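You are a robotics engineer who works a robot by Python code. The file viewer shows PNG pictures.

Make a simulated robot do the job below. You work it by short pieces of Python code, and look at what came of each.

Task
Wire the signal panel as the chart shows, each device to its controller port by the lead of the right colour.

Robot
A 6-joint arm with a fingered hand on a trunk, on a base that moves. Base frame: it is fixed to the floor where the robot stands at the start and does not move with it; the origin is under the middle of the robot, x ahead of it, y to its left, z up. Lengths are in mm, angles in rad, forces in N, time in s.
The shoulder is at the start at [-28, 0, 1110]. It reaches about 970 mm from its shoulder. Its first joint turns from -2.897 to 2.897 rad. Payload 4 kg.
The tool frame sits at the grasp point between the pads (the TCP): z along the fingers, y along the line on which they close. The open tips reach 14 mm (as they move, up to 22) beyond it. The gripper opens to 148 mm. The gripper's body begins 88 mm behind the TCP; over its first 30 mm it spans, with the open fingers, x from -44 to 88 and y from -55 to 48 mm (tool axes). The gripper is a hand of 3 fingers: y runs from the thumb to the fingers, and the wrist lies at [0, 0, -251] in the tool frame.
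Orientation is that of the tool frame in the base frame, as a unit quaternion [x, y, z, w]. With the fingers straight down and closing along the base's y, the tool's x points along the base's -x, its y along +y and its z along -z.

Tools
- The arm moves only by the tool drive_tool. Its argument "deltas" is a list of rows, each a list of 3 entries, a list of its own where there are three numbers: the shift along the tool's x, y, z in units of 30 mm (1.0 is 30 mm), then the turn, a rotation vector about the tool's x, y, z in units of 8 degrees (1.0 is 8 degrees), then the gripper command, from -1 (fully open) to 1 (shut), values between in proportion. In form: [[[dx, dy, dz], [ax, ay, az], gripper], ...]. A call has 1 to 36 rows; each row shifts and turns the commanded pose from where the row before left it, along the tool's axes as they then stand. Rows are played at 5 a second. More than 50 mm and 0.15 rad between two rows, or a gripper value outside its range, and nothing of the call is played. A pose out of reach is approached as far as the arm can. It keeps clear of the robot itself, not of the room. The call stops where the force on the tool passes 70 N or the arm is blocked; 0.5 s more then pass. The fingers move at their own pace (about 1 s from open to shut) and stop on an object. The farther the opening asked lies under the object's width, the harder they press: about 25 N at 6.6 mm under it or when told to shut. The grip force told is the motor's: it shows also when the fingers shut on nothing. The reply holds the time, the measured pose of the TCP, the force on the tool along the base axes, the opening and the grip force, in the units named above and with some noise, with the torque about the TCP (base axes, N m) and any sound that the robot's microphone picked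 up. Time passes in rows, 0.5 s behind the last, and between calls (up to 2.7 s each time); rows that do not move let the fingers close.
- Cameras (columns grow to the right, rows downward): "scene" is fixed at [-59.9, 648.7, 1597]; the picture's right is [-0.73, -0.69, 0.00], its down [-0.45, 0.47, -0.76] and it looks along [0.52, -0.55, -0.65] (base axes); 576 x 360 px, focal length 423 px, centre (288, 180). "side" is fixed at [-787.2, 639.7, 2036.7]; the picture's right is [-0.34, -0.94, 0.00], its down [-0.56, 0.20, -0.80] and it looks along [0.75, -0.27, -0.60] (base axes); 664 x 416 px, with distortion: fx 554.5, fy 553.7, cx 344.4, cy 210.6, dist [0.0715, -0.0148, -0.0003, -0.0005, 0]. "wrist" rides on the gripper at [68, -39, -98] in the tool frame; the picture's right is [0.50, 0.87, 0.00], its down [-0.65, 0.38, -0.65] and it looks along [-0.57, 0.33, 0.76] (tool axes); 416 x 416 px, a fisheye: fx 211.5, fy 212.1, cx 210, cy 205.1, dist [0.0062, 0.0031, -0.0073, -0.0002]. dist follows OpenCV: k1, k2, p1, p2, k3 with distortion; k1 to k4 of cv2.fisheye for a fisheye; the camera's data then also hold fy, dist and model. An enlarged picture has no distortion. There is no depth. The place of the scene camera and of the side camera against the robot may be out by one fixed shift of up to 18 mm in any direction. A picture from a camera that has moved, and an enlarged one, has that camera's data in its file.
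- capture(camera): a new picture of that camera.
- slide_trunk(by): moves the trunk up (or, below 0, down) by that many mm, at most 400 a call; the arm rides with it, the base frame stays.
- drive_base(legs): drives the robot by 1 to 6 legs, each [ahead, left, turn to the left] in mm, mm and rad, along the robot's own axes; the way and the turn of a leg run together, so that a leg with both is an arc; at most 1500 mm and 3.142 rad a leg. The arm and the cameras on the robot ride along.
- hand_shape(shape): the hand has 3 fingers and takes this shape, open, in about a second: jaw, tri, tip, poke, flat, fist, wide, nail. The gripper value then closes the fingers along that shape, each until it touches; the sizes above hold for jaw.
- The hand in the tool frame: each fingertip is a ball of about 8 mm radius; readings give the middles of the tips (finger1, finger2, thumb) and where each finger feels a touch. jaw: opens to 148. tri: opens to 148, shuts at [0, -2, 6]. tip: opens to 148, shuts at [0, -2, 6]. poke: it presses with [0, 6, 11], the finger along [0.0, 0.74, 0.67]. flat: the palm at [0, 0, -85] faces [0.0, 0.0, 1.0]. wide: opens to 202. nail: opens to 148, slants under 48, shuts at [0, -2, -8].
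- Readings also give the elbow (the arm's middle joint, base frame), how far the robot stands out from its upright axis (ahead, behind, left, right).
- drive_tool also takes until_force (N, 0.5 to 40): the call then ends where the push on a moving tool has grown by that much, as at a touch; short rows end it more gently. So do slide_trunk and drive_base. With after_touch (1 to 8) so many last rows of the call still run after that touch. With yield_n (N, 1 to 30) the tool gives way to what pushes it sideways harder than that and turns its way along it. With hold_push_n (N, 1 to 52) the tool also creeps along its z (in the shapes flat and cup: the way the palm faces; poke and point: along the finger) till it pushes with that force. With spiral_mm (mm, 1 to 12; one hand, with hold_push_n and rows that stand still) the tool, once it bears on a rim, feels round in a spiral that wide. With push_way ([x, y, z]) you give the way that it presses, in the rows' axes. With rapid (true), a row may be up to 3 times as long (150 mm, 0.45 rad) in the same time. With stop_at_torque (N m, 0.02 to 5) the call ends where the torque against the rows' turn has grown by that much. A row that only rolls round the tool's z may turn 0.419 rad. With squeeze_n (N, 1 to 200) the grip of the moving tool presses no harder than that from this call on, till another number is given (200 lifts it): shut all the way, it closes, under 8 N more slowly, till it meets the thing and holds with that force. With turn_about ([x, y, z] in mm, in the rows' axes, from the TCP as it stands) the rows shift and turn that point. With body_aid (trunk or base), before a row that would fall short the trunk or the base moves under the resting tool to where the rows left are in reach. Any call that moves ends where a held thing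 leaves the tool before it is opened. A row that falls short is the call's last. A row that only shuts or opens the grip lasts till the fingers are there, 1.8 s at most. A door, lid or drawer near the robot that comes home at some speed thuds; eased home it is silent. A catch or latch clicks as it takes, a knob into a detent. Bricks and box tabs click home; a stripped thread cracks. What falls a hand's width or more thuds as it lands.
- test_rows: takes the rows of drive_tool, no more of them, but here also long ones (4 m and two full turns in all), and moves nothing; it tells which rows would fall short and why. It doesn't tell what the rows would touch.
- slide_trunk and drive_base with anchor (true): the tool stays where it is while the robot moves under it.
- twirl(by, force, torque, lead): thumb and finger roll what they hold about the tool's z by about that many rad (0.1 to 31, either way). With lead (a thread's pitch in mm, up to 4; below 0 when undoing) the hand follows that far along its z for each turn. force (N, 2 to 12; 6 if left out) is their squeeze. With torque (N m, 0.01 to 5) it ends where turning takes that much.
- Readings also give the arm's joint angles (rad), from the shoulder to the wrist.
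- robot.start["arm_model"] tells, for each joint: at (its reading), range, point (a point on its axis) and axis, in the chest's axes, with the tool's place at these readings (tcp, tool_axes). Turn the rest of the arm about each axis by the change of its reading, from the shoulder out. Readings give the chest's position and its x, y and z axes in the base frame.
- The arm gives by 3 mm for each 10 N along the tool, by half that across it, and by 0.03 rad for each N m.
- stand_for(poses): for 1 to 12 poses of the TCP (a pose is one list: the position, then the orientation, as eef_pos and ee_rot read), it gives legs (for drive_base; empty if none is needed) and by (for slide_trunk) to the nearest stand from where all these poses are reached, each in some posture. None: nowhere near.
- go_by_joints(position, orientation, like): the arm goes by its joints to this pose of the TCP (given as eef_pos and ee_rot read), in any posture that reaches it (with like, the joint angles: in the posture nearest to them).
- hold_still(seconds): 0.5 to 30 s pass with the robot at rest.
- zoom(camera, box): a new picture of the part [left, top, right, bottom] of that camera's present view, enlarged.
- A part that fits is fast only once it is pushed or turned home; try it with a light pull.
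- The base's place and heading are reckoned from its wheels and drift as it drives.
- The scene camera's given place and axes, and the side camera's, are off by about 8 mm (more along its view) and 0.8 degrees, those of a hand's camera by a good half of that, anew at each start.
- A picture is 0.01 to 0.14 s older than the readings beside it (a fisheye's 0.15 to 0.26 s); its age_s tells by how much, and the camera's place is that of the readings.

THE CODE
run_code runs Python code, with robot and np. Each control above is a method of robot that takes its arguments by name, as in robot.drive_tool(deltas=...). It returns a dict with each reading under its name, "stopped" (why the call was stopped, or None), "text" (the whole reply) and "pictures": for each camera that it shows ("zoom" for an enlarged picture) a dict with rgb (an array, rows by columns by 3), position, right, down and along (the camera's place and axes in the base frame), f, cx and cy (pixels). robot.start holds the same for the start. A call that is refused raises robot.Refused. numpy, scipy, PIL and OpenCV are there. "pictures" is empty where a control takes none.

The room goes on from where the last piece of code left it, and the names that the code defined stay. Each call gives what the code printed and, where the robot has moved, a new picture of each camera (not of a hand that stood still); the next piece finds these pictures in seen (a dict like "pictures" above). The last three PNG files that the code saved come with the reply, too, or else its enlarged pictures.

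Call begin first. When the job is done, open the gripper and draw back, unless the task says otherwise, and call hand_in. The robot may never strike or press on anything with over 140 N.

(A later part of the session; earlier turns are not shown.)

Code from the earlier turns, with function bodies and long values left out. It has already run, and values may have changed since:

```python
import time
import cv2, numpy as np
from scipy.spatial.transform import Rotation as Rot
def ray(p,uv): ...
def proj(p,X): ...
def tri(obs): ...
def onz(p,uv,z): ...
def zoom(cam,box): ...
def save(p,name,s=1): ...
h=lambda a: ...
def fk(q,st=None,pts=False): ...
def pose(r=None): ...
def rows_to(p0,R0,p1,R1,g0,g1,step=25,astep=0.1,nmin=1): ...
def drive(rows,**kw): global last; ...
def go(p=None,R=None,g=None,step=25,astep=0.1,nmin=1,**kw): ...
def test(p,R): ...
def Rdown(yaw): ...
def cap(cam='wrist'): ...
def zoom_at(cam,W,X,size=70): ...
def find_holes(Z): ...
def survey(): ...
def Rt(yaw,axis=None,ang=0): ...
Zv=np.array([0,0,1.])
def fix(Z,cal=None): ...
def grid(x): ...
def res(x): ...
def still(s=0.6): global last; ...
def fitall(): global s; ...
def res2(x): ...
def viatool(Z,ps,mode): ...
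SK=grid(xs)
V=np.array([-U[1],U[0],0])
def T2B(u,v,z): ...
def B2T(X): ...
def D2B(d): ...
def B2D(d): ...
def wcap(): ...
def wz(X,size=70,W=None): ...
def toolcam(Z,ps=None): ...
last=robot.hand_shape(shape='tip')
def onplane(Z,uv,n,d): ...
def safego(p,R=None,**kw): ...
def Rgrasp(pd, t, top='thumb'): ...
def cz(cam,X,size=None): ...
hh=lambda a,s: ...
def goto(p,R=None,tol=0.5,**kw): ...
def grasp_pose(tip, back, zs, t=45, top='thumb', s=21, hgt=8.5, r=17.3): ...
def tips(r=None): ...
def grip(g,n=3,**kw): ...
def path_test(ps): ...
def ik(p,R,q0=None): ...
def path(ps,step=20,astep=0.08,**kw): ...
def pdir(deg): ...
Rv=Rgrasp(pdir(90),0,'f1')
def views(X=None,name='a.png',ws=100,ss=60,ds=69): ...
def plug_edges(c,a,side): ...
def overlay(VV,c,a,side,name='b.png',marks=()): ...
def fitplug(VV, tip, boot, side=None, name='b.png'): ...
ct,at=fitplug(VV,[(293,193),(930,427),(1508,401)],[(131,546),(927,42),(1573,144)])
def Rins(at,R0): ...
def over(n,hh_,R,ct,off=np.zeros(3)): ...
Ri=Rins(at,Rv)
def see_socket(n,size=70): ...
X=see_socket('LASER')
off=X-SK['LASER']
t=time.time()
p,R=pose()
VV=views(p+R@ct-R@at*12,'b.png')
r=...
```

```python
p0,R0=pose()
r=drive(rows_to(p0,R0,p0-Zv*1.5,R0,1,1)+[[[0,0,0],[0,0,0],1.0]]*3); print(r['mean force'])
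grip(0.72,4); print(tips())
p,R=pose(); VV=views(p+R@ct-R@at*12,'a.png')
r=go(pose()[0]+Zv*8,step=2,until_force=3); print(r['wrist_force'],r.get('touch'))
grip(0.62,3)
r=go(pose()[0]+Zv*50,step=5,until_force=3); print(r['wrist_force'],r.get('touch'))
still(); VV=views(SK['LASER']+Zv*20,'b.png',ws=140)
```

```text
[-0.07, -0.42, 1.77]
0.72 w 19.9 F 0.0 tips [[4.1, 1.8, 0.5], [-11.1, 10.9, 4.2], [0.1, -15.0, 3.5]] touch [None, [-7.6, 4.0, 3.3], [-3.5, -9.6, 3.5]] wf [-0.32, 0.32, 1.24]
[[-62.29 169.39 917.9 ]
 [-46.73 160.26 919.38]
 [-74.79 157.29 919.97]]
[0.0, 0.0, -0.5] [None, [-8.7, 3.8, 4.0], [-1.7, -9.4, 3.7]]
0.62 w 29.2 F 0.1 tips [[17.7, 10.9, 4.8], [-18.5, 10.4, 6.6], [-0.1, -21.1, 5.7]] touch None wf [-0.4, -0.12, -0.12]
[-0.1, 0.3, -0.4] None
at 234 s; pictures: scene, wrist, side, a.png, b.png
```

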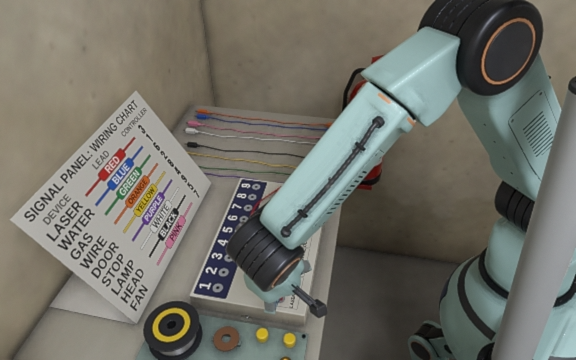

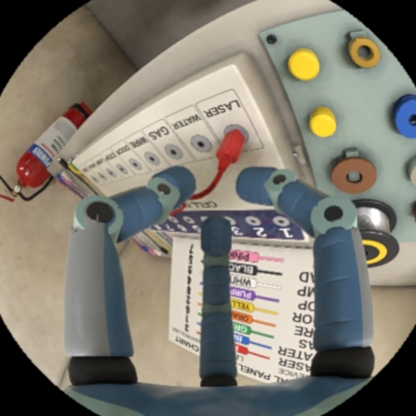

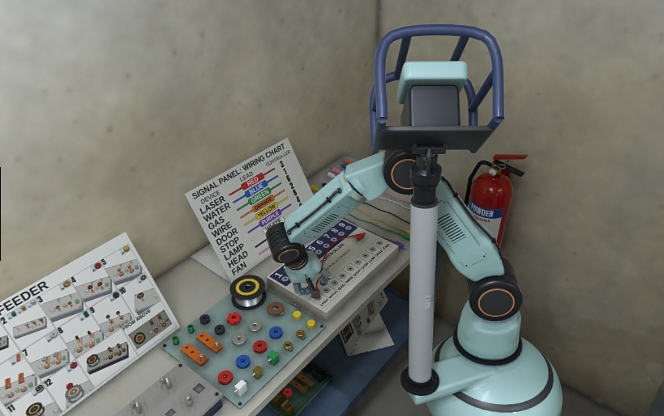

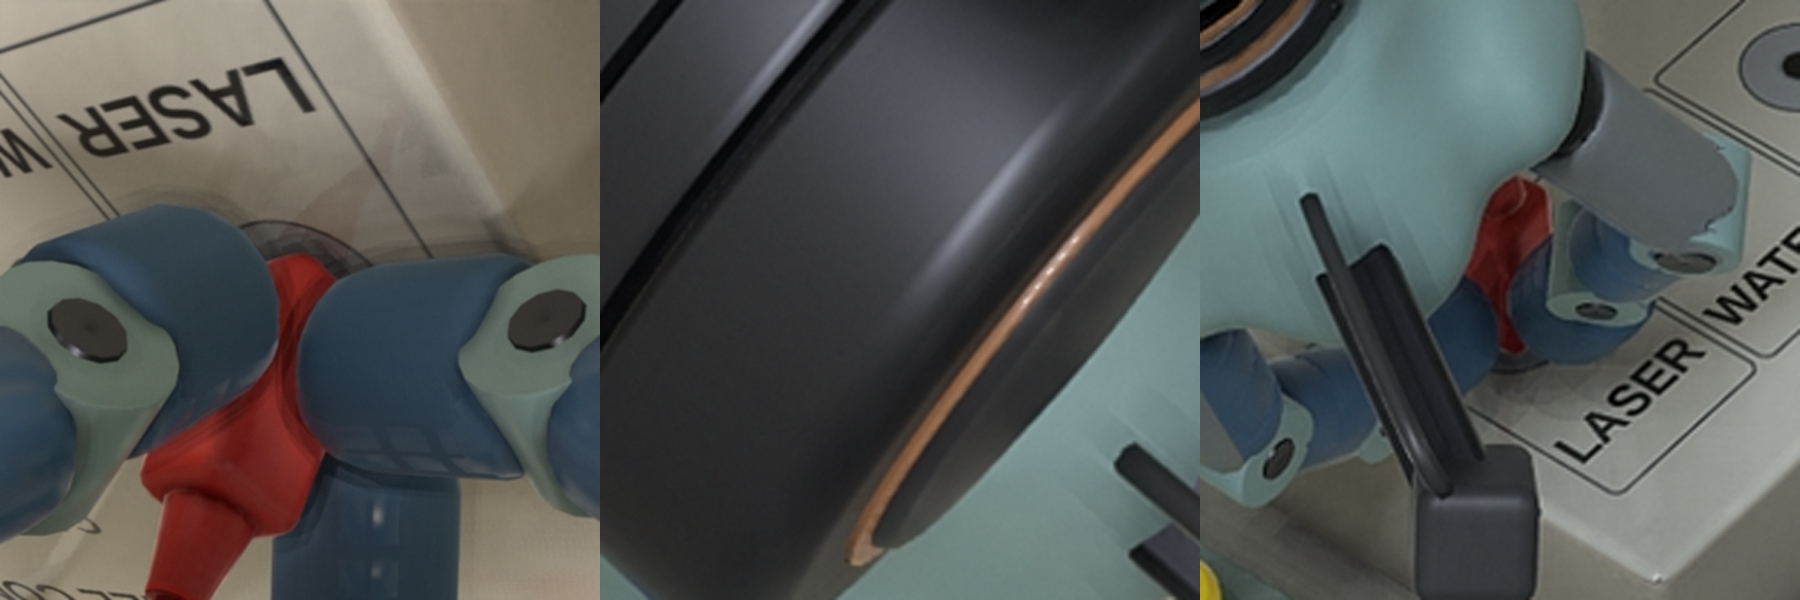

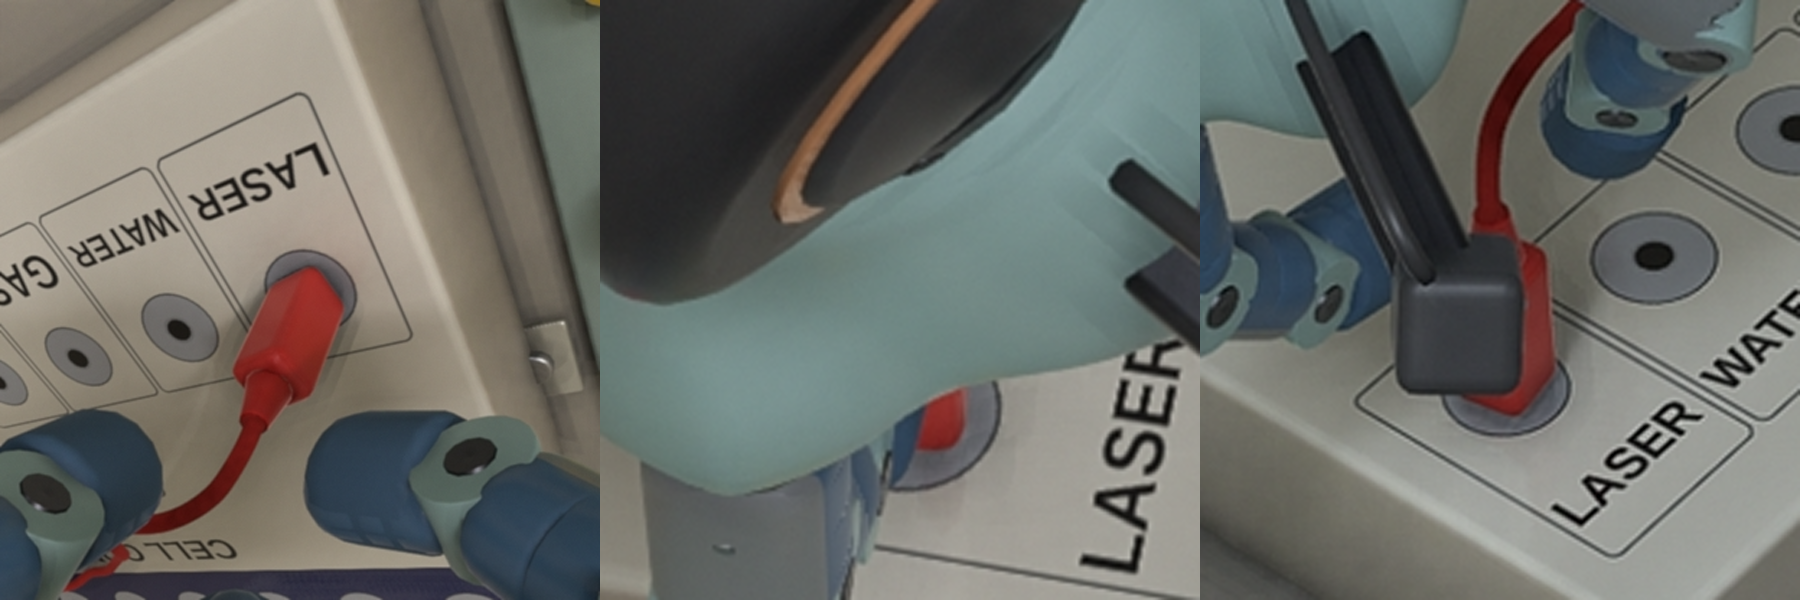

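```python
go(pose()[0]+Zv*60,step=10)
path([(T2B(-20,-40,1040),Rdown(92.5)),(T2B(0,-150,1000),Rdown(92.5))]); still()
W=wcap(); LB=wz(T2B(0,-130,906),80,W); save(LB,'a.png',2); save(zoom('side',[260,200,410,330]),'b.png',1.5); save(zoom('scene',[180,150,340,330]),'c.png',2)
```

```text
at 240 s; pictures: scene, wrist, side, a.png, b.png, c.png
```

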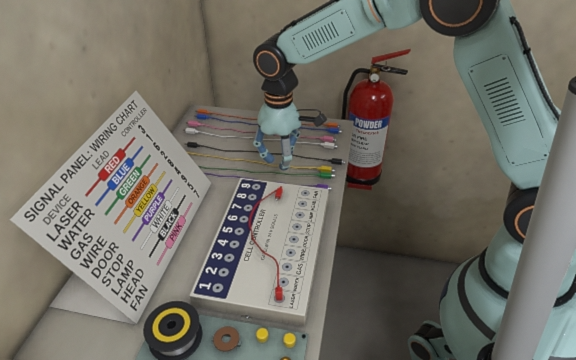

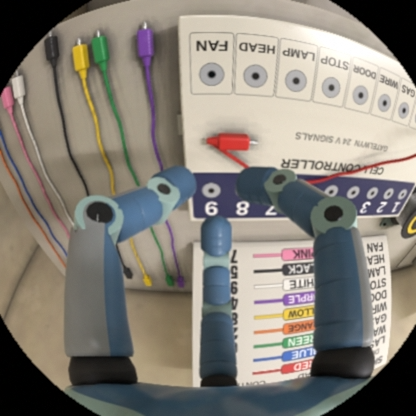

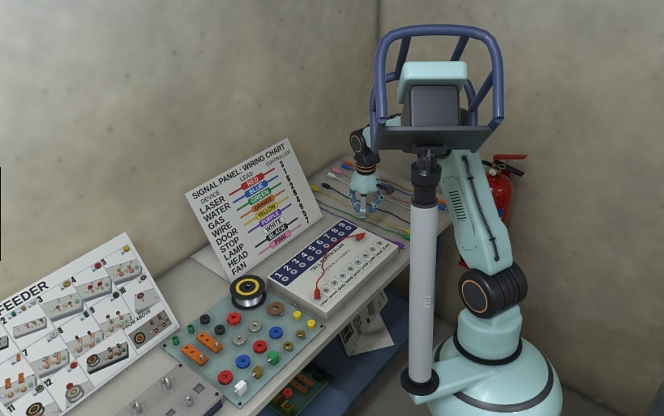

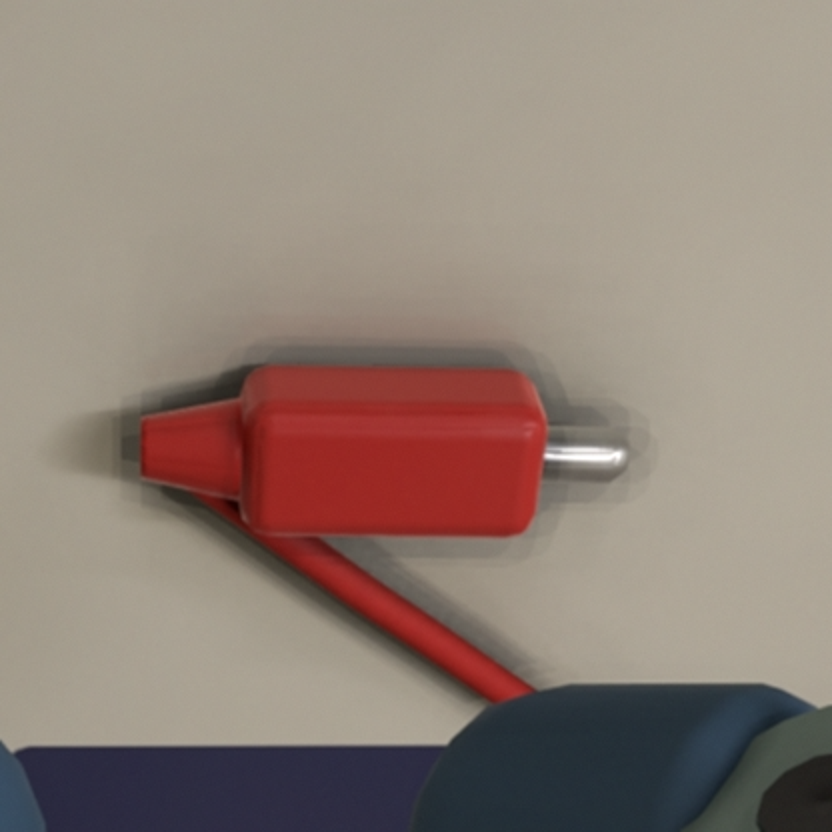

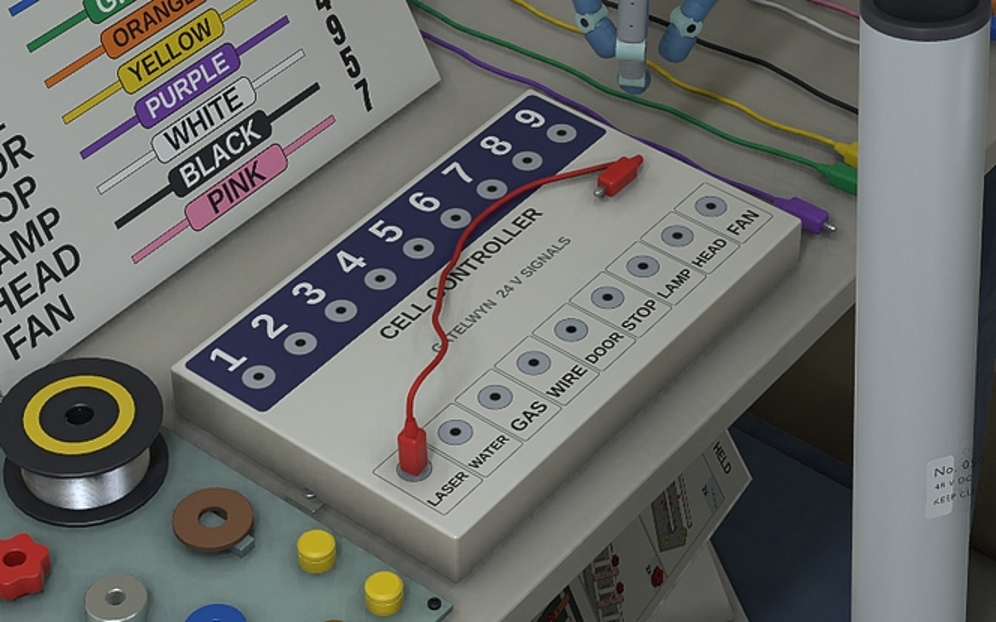

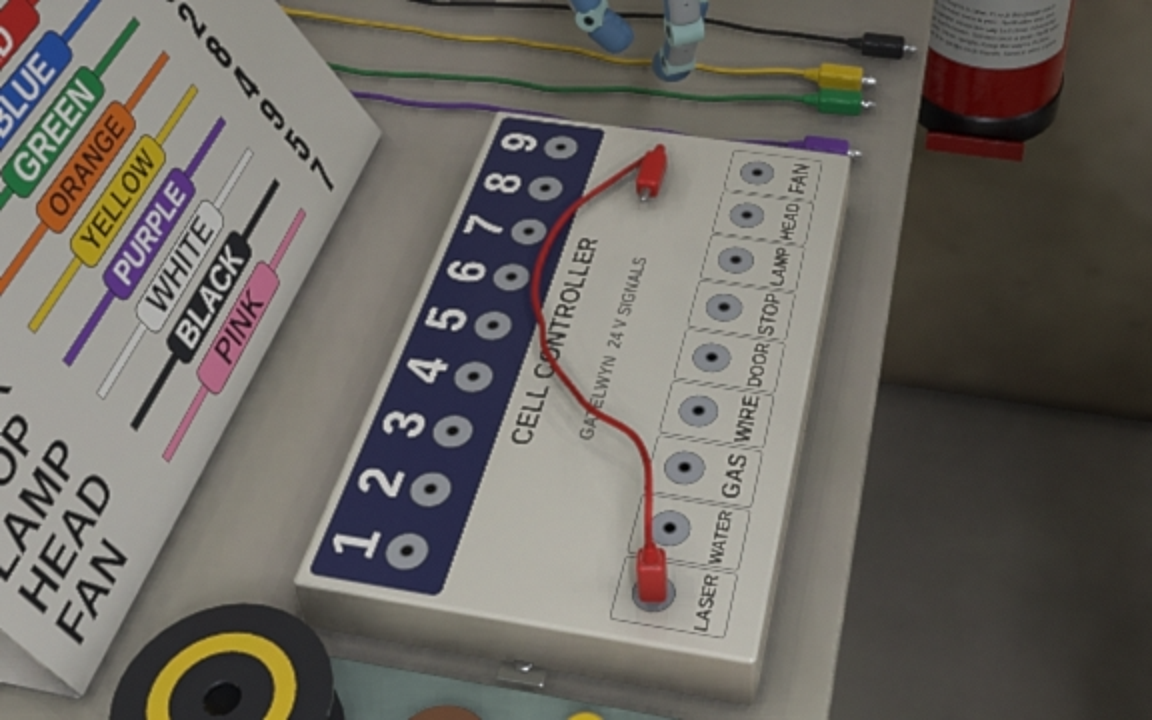

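```python
ZP=899.5; ZT=859.6
def lying(Z,tip,boot,zs,s=2):
    A=onz(Z,hh(tip,s),zs+6.8);B=onz(Z,hh(boot,s),zs+6.8); d=B2D(A-B)
    print('tip',B2T(A),'boot',B2T(B),'len',np.linalg.norm(A-B).round(1),'dir',np.rad2deg(np.arctan2(d[1],d[0])).round(1))
    return A,B
A,B=lying(LB,(630,455),(140,446),ZP)
def rz(d,deg): return Rot.from_rotvec([0,0,np.deg2rad(deg)]).apply(d)
pd=(A-B)/np.linalg.norm(A-B); piv=B+pd*19
Rp=Rgrasp(V,-20,'thumb'); grip(0.3,4)
th=np.array(last['fingertips'][2])
def thumb_at(X): return X-Rp@th
def arc(deg,lat=-15.5,al=23):
    X=piv+rz(pd,deg)*al+rz(pd,deg+90)*lat; X[2]=ZP+10.5; return X
print(B2T(arc(0)),B2T(arc(60)), ik(thumb_at(arc(0)),Rp))
path([(thumb_at(arc(0))+Zv*50,Rp)]); goto(thumb_at(arc(0))+Zv*20,Rp)
r=go(thumb_at(arc(0)),Rp,step=2.5,until_force=2.5); print(tips(),r.get('touch'))
VV=views(piv,'a.png',ws=140)
```

```text
tip [  -0.3  -105.81  906.3 ] boot [  -1.35 -155.39  906.3 ] len 49.6 dir 88.8
0.3 w 52.8 F 0.1 tips [[29.6, 16.9, 5.2], [-29.6, 16.7, 6.1], [0.6, -33.4, 6.0]] touch None wf [0.04, -0.25, 0.07]
[  15.04 -113.72  910.  ] [ -12.58 -111.22  910.  ] (array([-0.42,  0.5 ,  0.  ,  1.75, -0.59,  0.79,  1.84]), np.float64(0.0))
[[  43.85 -160.78  926.17]
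 [ -15.34 -160.85  924.98]
 [  14.97 -113.8   907.98]] [None, None, [-1.6, -37.4, 15.5]]
at 254 s; pictures: scene, wrist, side, a.png
```

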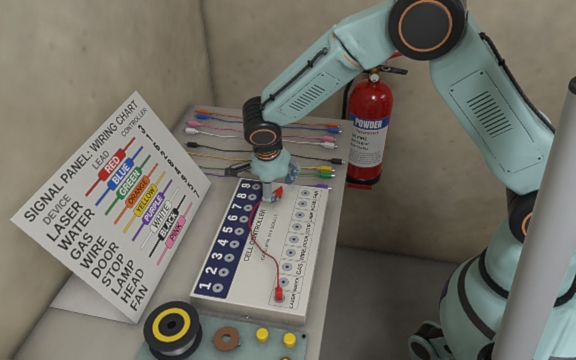

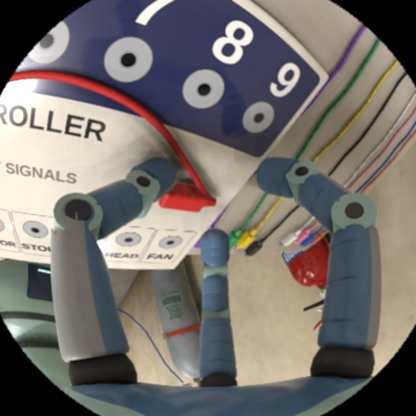

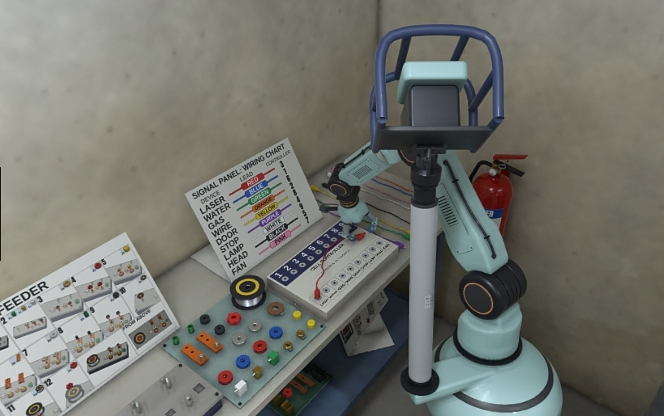

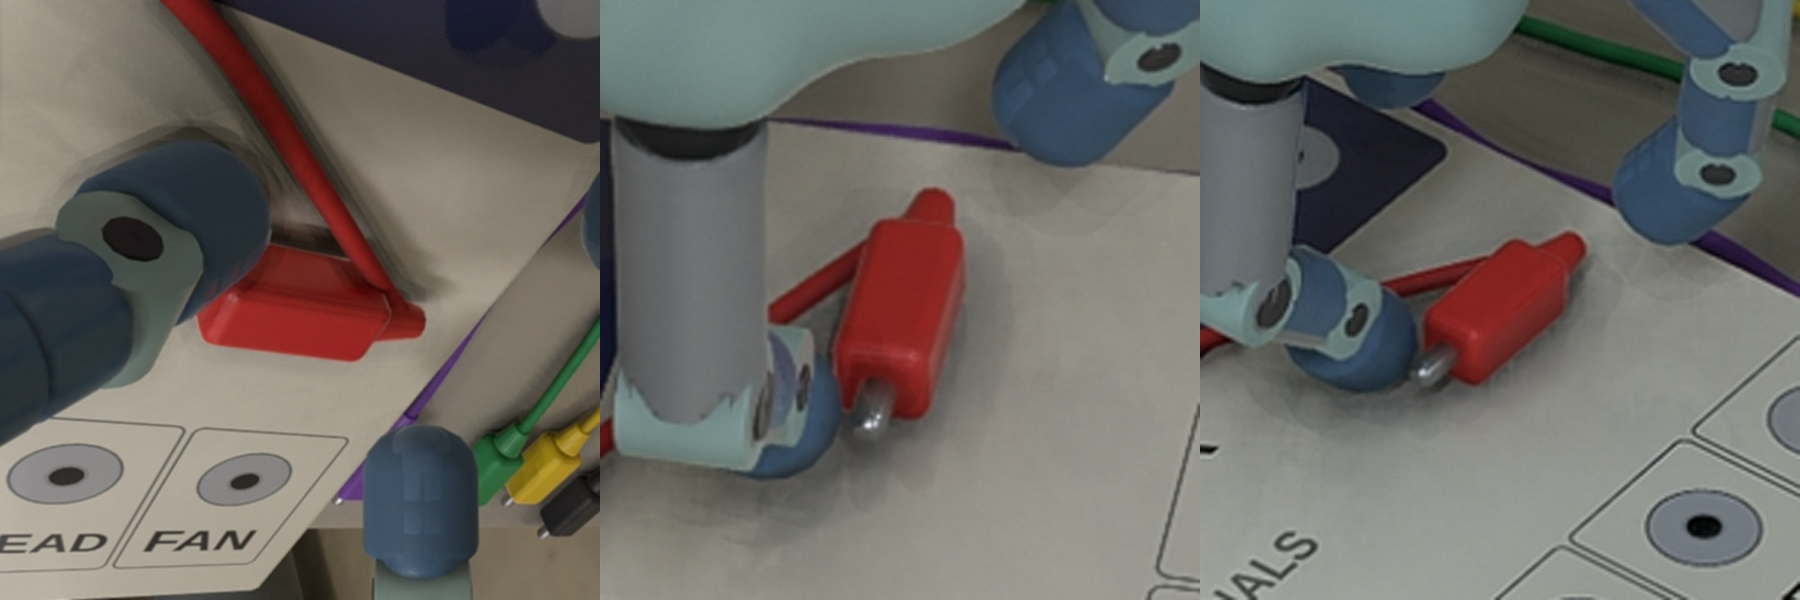

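```python
r=path([(thumb_at(arc(d,al=21))+Zv*0.3,Rp) for d in range(0,80,10)],step=3); print(r['wrist_force'],r.get('touch'))
r=path([(thumb_at(arc(66,lat=-20))+Zv*3,Rp),(thumb_at(arc(66,lat=-20))+Zv*60,Rp)],step=8)
path([(T2B(10,-140,990),Rdown(92.5))]); still()
W=wcap(); LB=wz(T2B(-10,-135,906),90,W); save(LB,'a.png',2)
```

```text
[-0.5, -0.6, -0.3] None
at 267 s; pictures: scene, wrist, side, a.png
```

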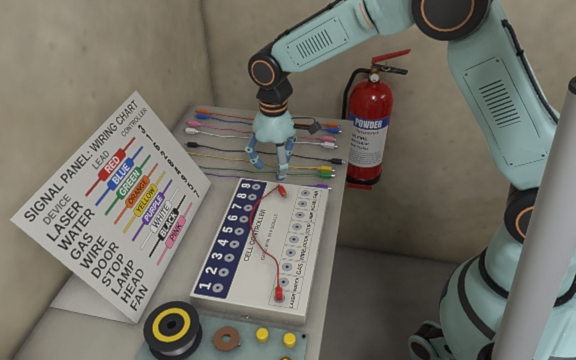

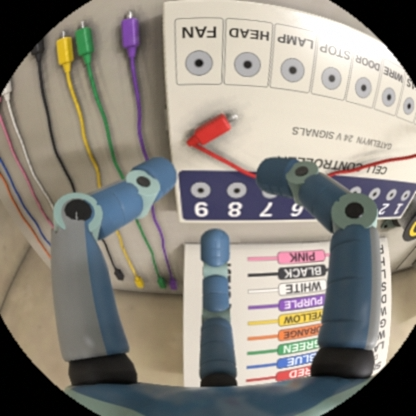

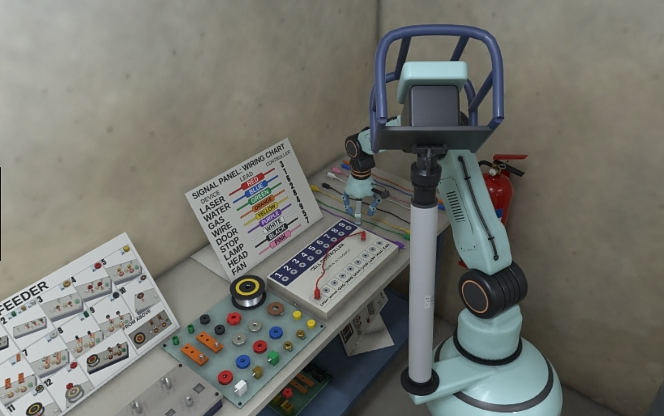

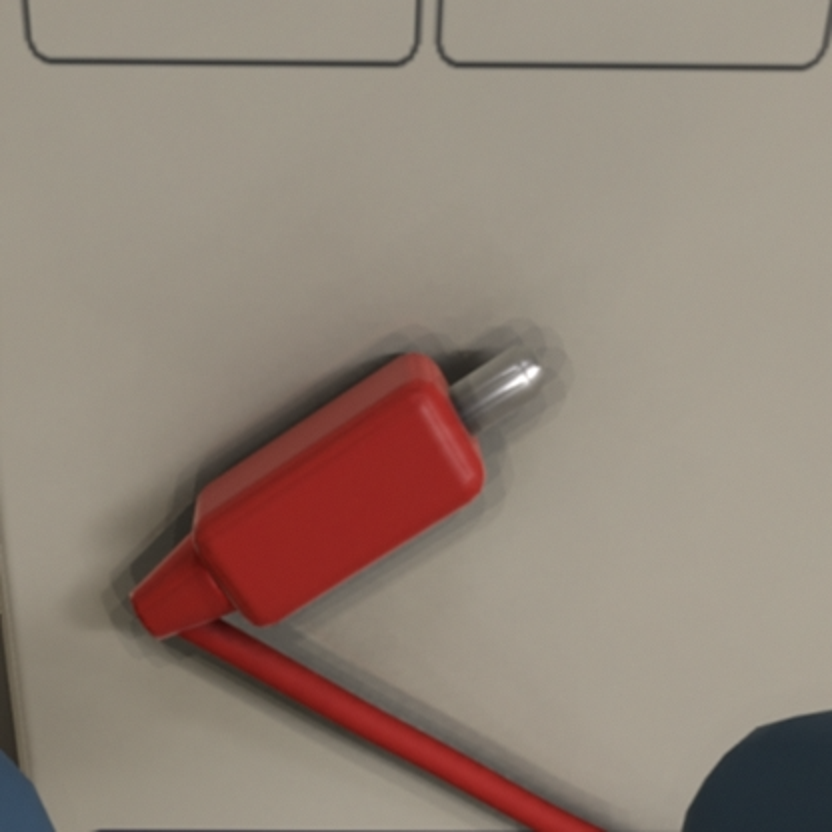

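```python
A,B=lying(LB,(540,360),(146,617),ZP)
def prep_pick(A,B,zs,t=45,top='f1',s=20,g0=0.73,back=0):
    p,R=grasp_pose(A,B,zs,t=t,top=top,s=s,hgt=11,r=18)
    print('ik',*ik(p,R))
    return p,R
p,R=prep_pick(A,B,ZP,t=43)
grip(0.55,3); grip(0.73,3)
path([(p+Zv*60,R)]); goto(p+Zv*22,R); still()
print(tips()); VV=views((A+B)/2,'a.png',ws=140)
```

```text
tip [ -20.34 -121.65  906.3 ] boot [   7.27 -163.17  906.3 ] len 49.9 dir 123.6
ik [-0.08  0.94  0.    1.03  0.32  1.7  -1.67] 0.0
0.55 w 31.5 F 0.0 tips [[17.8, 10.6, 6.0], [-18.5, 10.2, 5.5], [-0.5, -22.5, 4.9]] touch None wf [-0.03, -0.01, -0.11]
0.73 w 19.4 F 0.1 tips [[15.5, 9.4, 6.6], [-16.1, 9.4, 6.4], [-0.7, -18.2, 6.3]] touch None wf [-0.02, 0.12, -0.08]
[[ -14.3  -130.26  950.3 ]
 [  10.09 -138.12  931.81]
 [ -15.97 -156.01  931.36]]
at 275 s; pictures: scene, wrist, side, a.png
```

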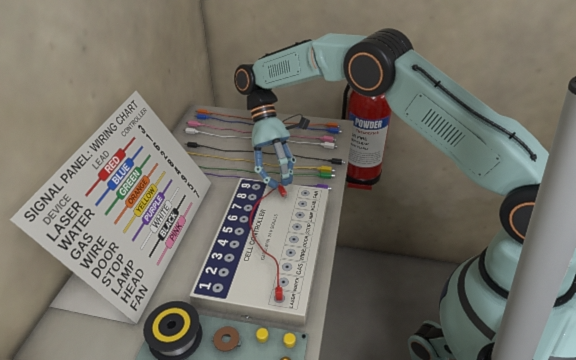

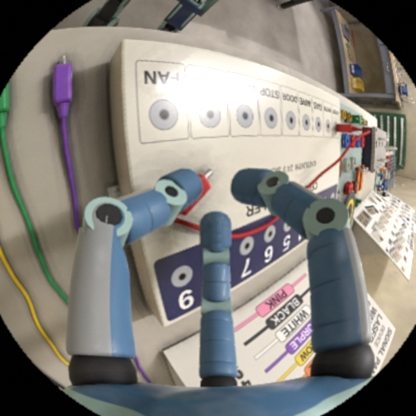

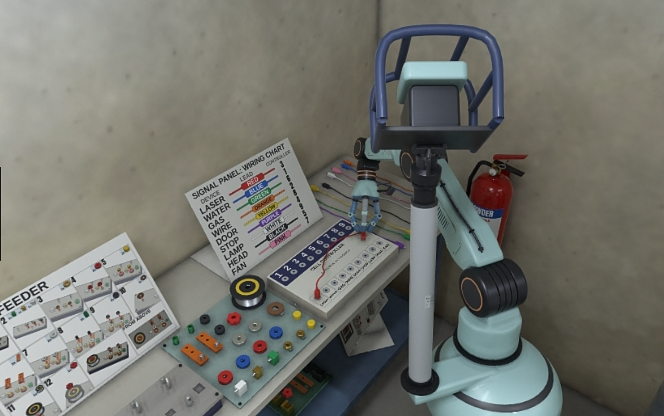

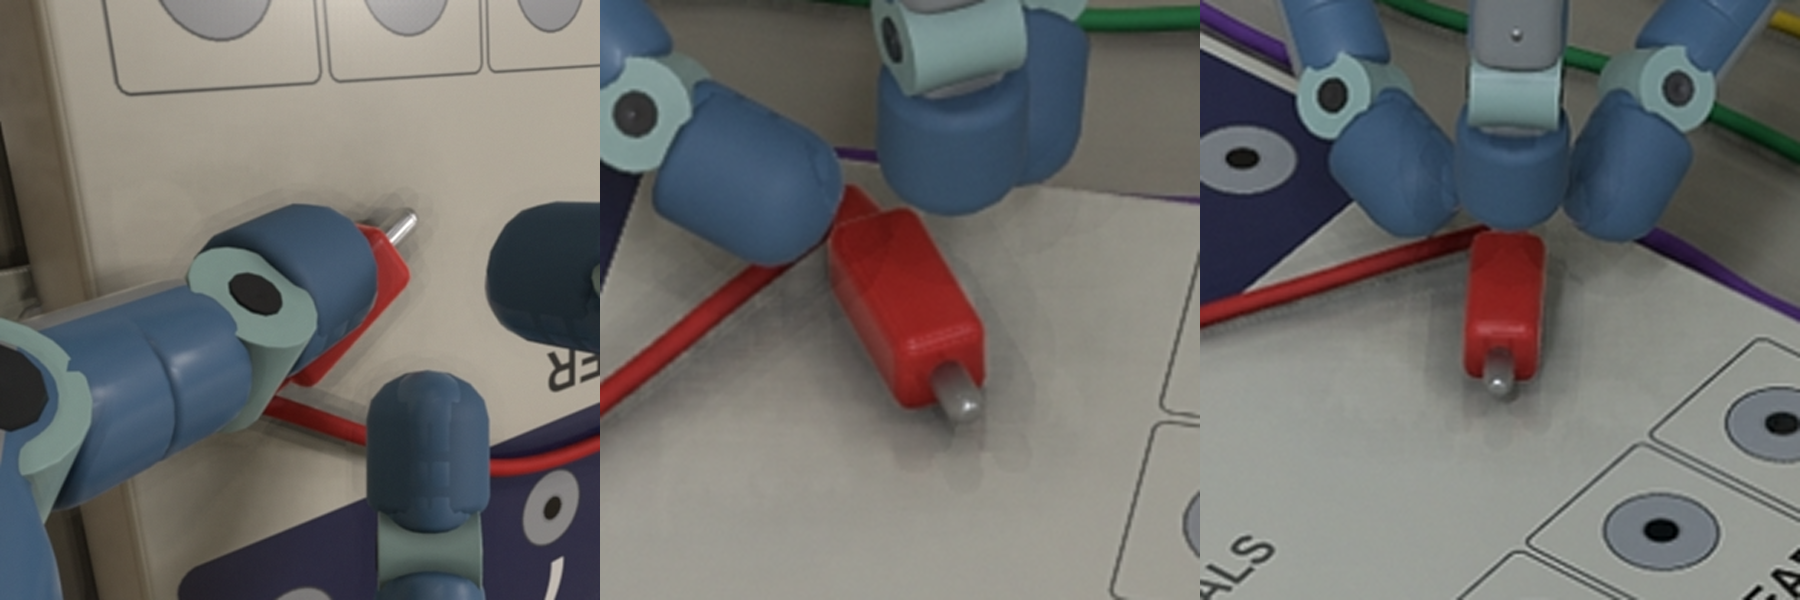

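```python
def touches(r=None):
    r=r or last; p,R=pose(r); return [None if f is None else B2T(p+R@np.array(f)).round(1) for f in (r.get('touch') or [])]
r=go(p-Zv*4,R,step=2,until_force=2.5); print(tips(),touches(),r['wrist_force'])
VV=views((A+B)/2,'a.png',ws=120)
p0,R0=pose()
r=drive(rows_to(p0,R0,p0-Zv*2.0,R0,0.73,0.88,nmin=5)+[[[0,0,0],[0,0,0],0.88]]*3); print(tips(),touches(),r['mean force'],r['grip_width'],r['grasp_force'])
VV=views((A+B)/2,'b.png',ws=120)
```

```text
STOPPED: stopped in row 13: the force on the tool changed by as much as was asked; the commanded pose now lies on the row's line, as far along as the tool got
[[ -14.54 -129.51  928.4 ]
 [   8.57 -137.54  910.17]
 [ -16.21 -155.26  909.46]] [None, None, array([ -16.3, -151.7,  900.5])] [-0.2, 0.3, 1.4]
[[  -7.07 -141.2   922.53]
 [   5.61 -135.95  913.96]
 [ -13.44 -150.68  912.72]] [array([  -8.3, -137.3,  915.7]), array([   2.1, -139.1,  914.7]), array([  -9.1, -146.9,  913.4])] [-0.71, 0.62, 4.25] 12.6 15.1
at 280 s; pictures: scene, wrist, side, a.png, b.png
```

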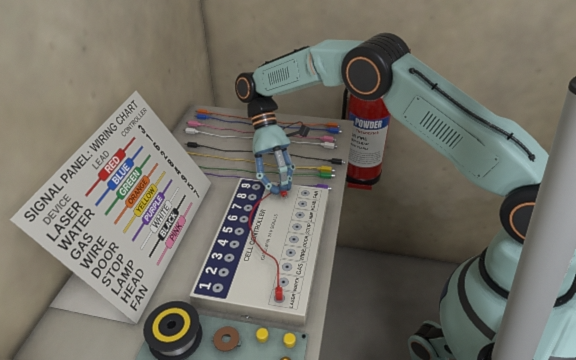

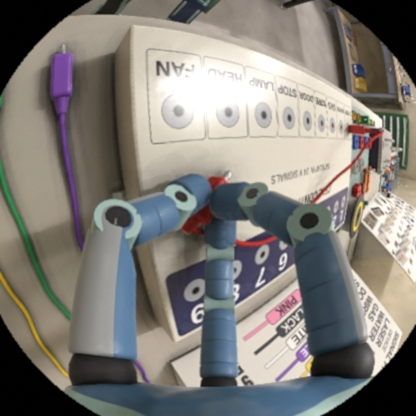

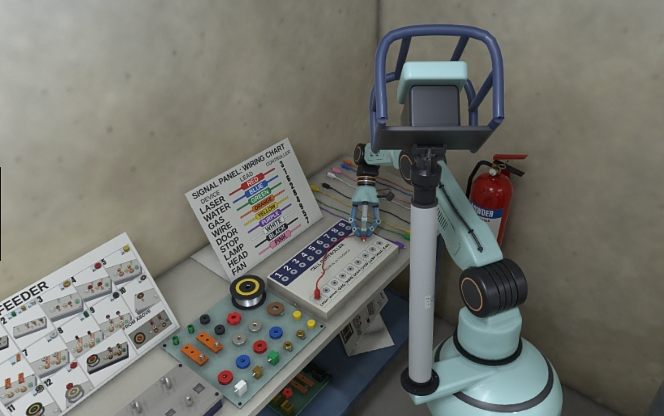

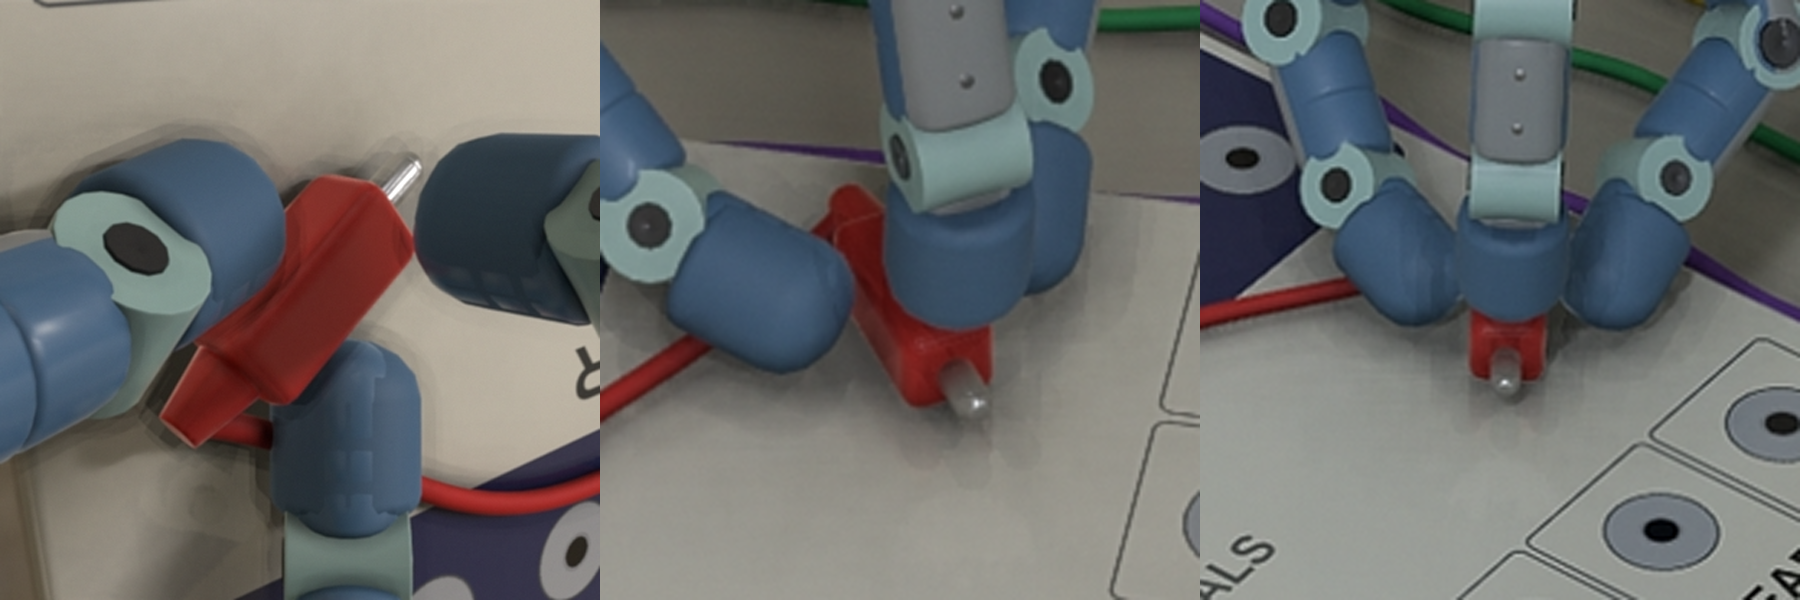

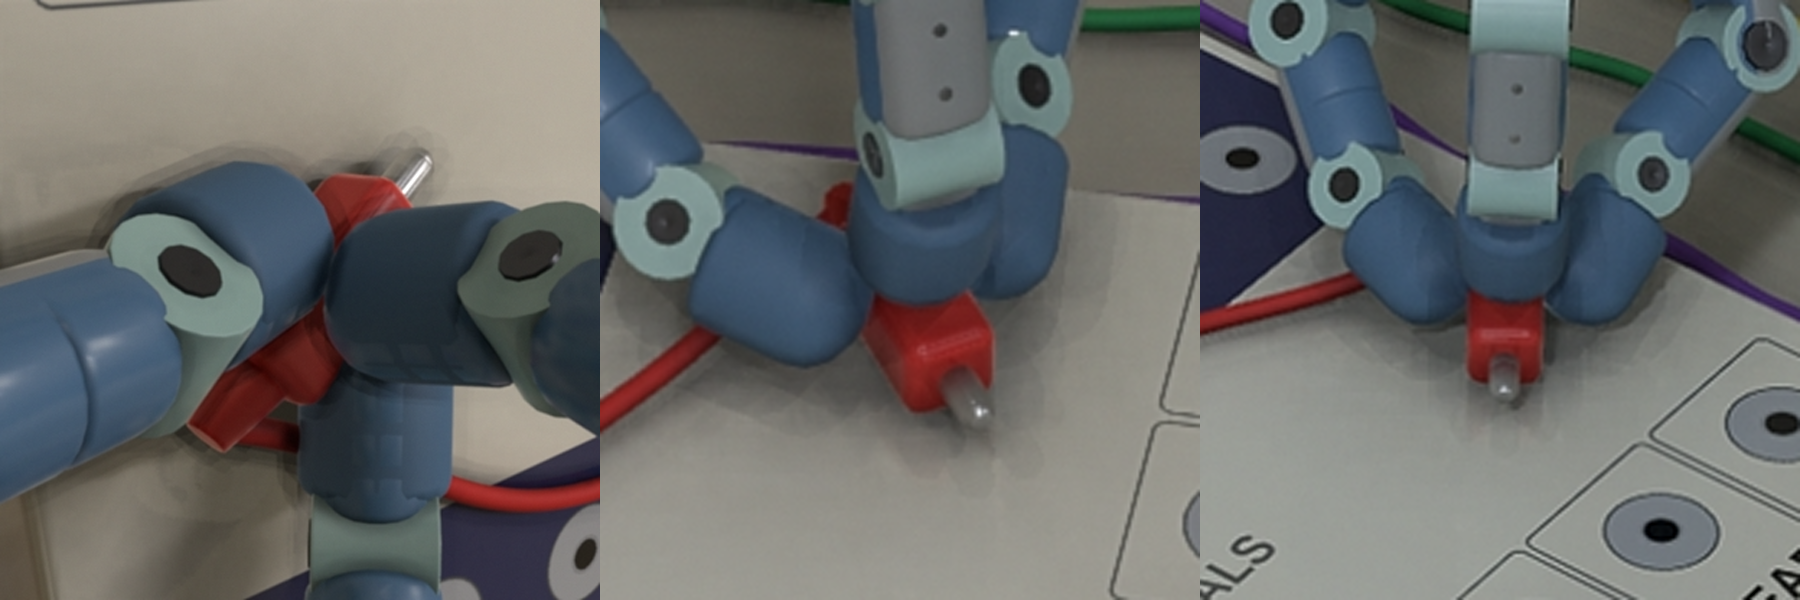

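```python
r=go(pose()[0]+Zv*25,step=4); grip(1.0,4); still(3); print(last['fingertips'],last.get('touch'),last['grasp_force'])
VV=views(None,'a.png')
```

```text
1.0 w 9.3 F 17.3 tips [[0.9, 0.8, 0.4], [-8.5, 9.8, 5.9], [0.2, -11.8, 4.9]] touch [[-2.5, 3.6, 9.2], [-7.3, 5.5, 5.6], [-1.7, -6.9, 5.7]] wf [0.1, 0.07, -0.43]
[[0.9, 0.8, 0.4], [-10.8, 8.6, 6.3], [0.2, -11.8, 4.9]] [[-2.7, 3.3, 8.4], [-8.3, 5.5, 6.5], [-2.0, -7.7, 5.1]] 17.9
at 286 s; pictures: scene, wrist, side, a.png
```

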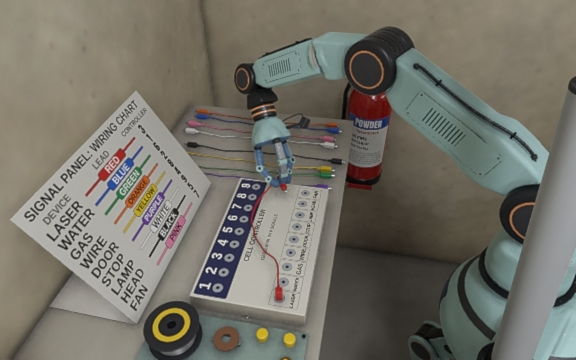

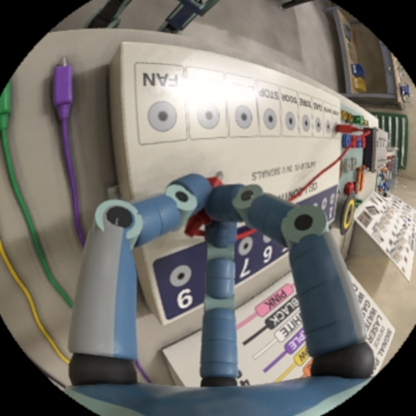

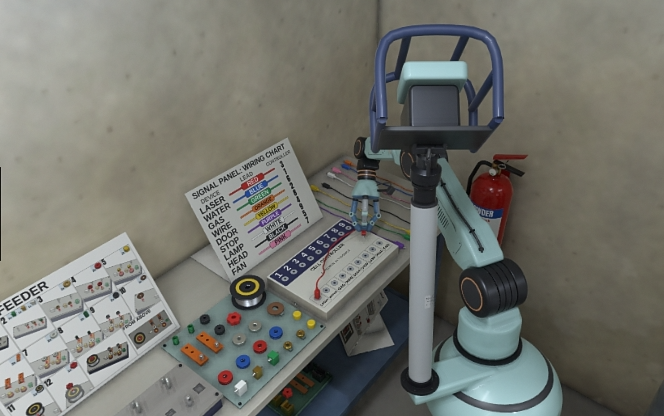

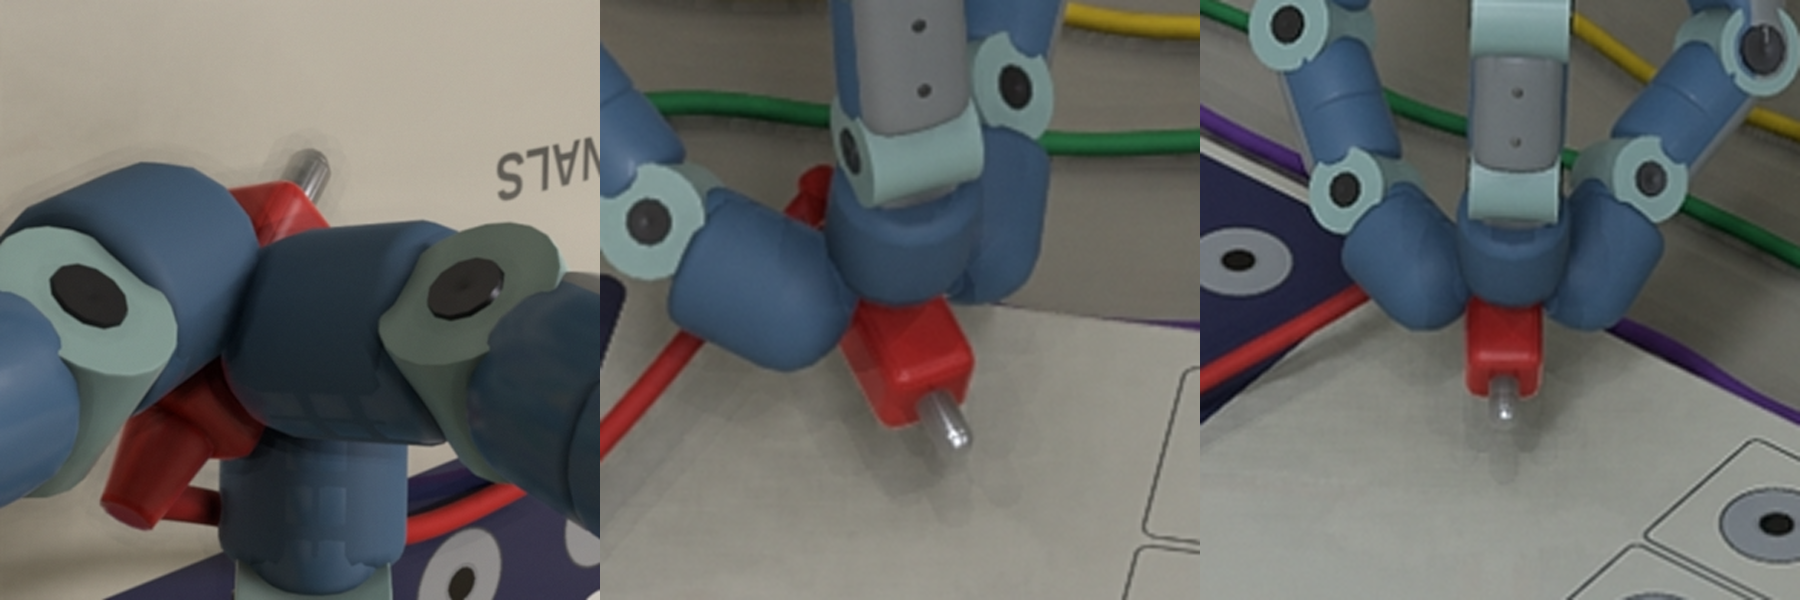

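```python
path([(T2B(0,-100,1020),Rgrasp(pdir(120),20,'f1')),(T2B(0,40,1160),Rgrasp(pdir(110),0,'f1')),(T2B(10,160,1200),Rgrasp(pdir(50),0,'f1')),(T2B(40,220,1180),Rgrasp(pdir(0),-10,'f1'))],step=15,astep=0.06); still(2)
print(last['joint angles'])
save(zoom('scene',[130,100,370,360]),'a.png',1.5); save(zoom('side',[200,120,420,340]),'b.png',1.5)
```

```text
[-0.958, 0.613, 0.0, 0.824, -0.054, 1.787, 1.433]
at 300 s; pictures: scene, wrist, side, a.png, b.png
```

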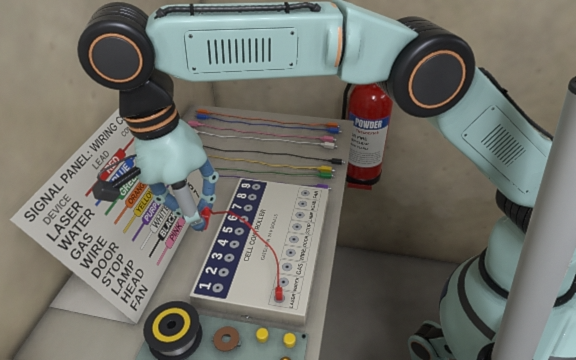

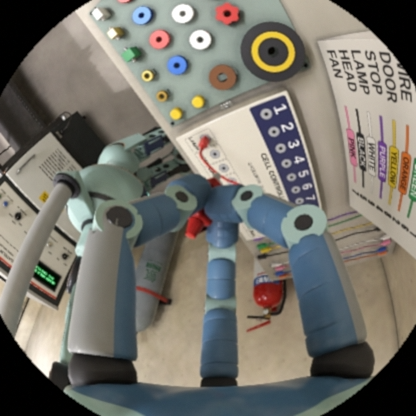

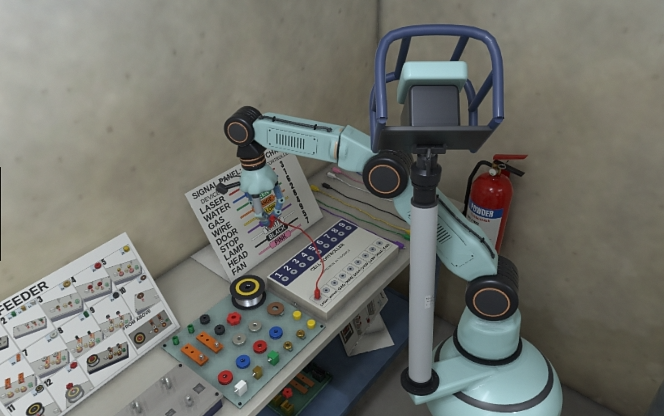

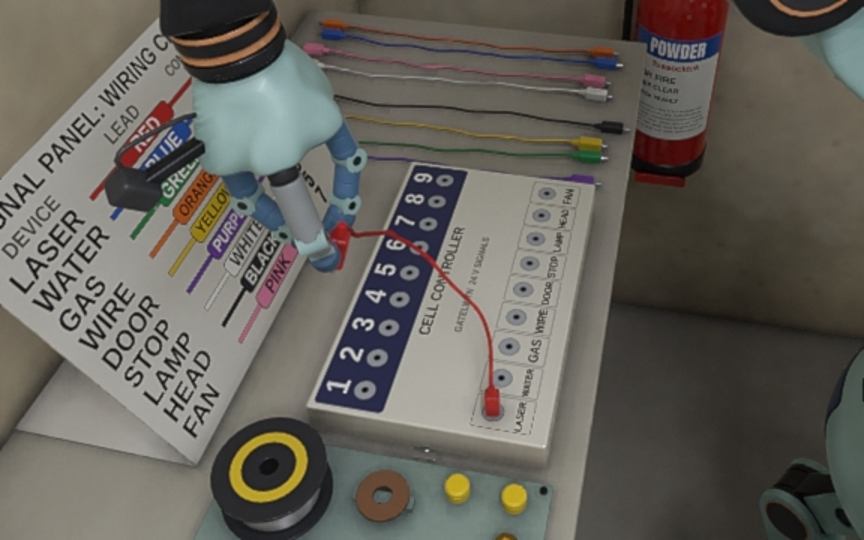

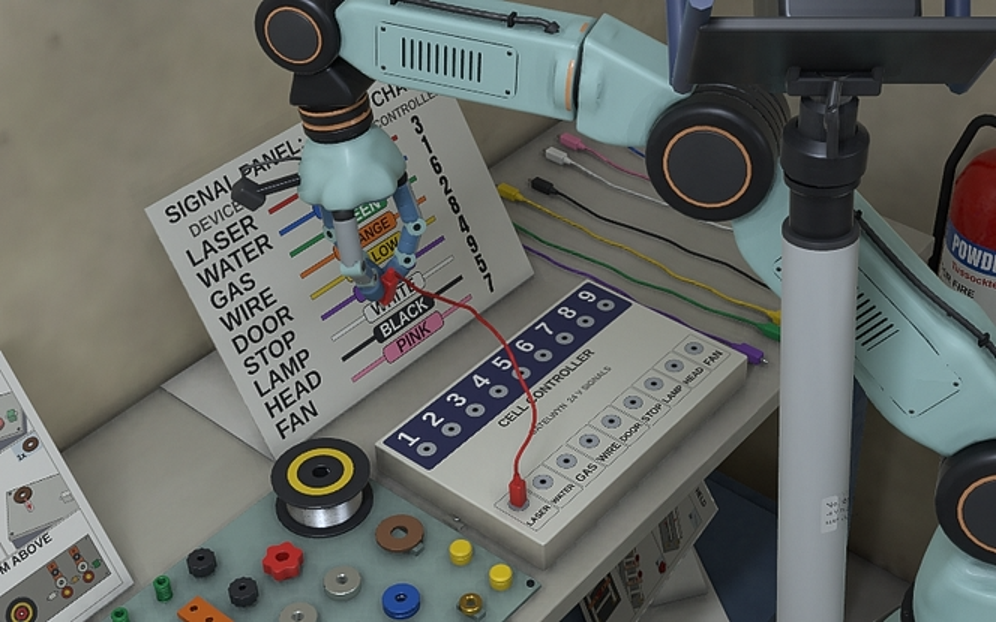

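```python
R0_=Rgrasp(pdir(0),0,'f1')
path([(T2B(-20,260,1250),R0_),(T2B(-30,350,1225),R0_)],step=10,until_force=3); still(1.5)
a=zoom('side',[180,100,420,340])['rgb']
path([(T2B(-10,380,1150),R0_),(T2B(0,330,1090),R0_)],step=10,until_force=3); still(1.5)
b=zoom('side',[180,100,420,340])['rgb']
save(np.hstack([a,b]),'a.png',1.3)
```

```text
STOPPED: stopped in row 17: the held thing left the tool; the commanded pose is now the measured one
at 318 s; pictures: scene, wrist, side, a.png
```

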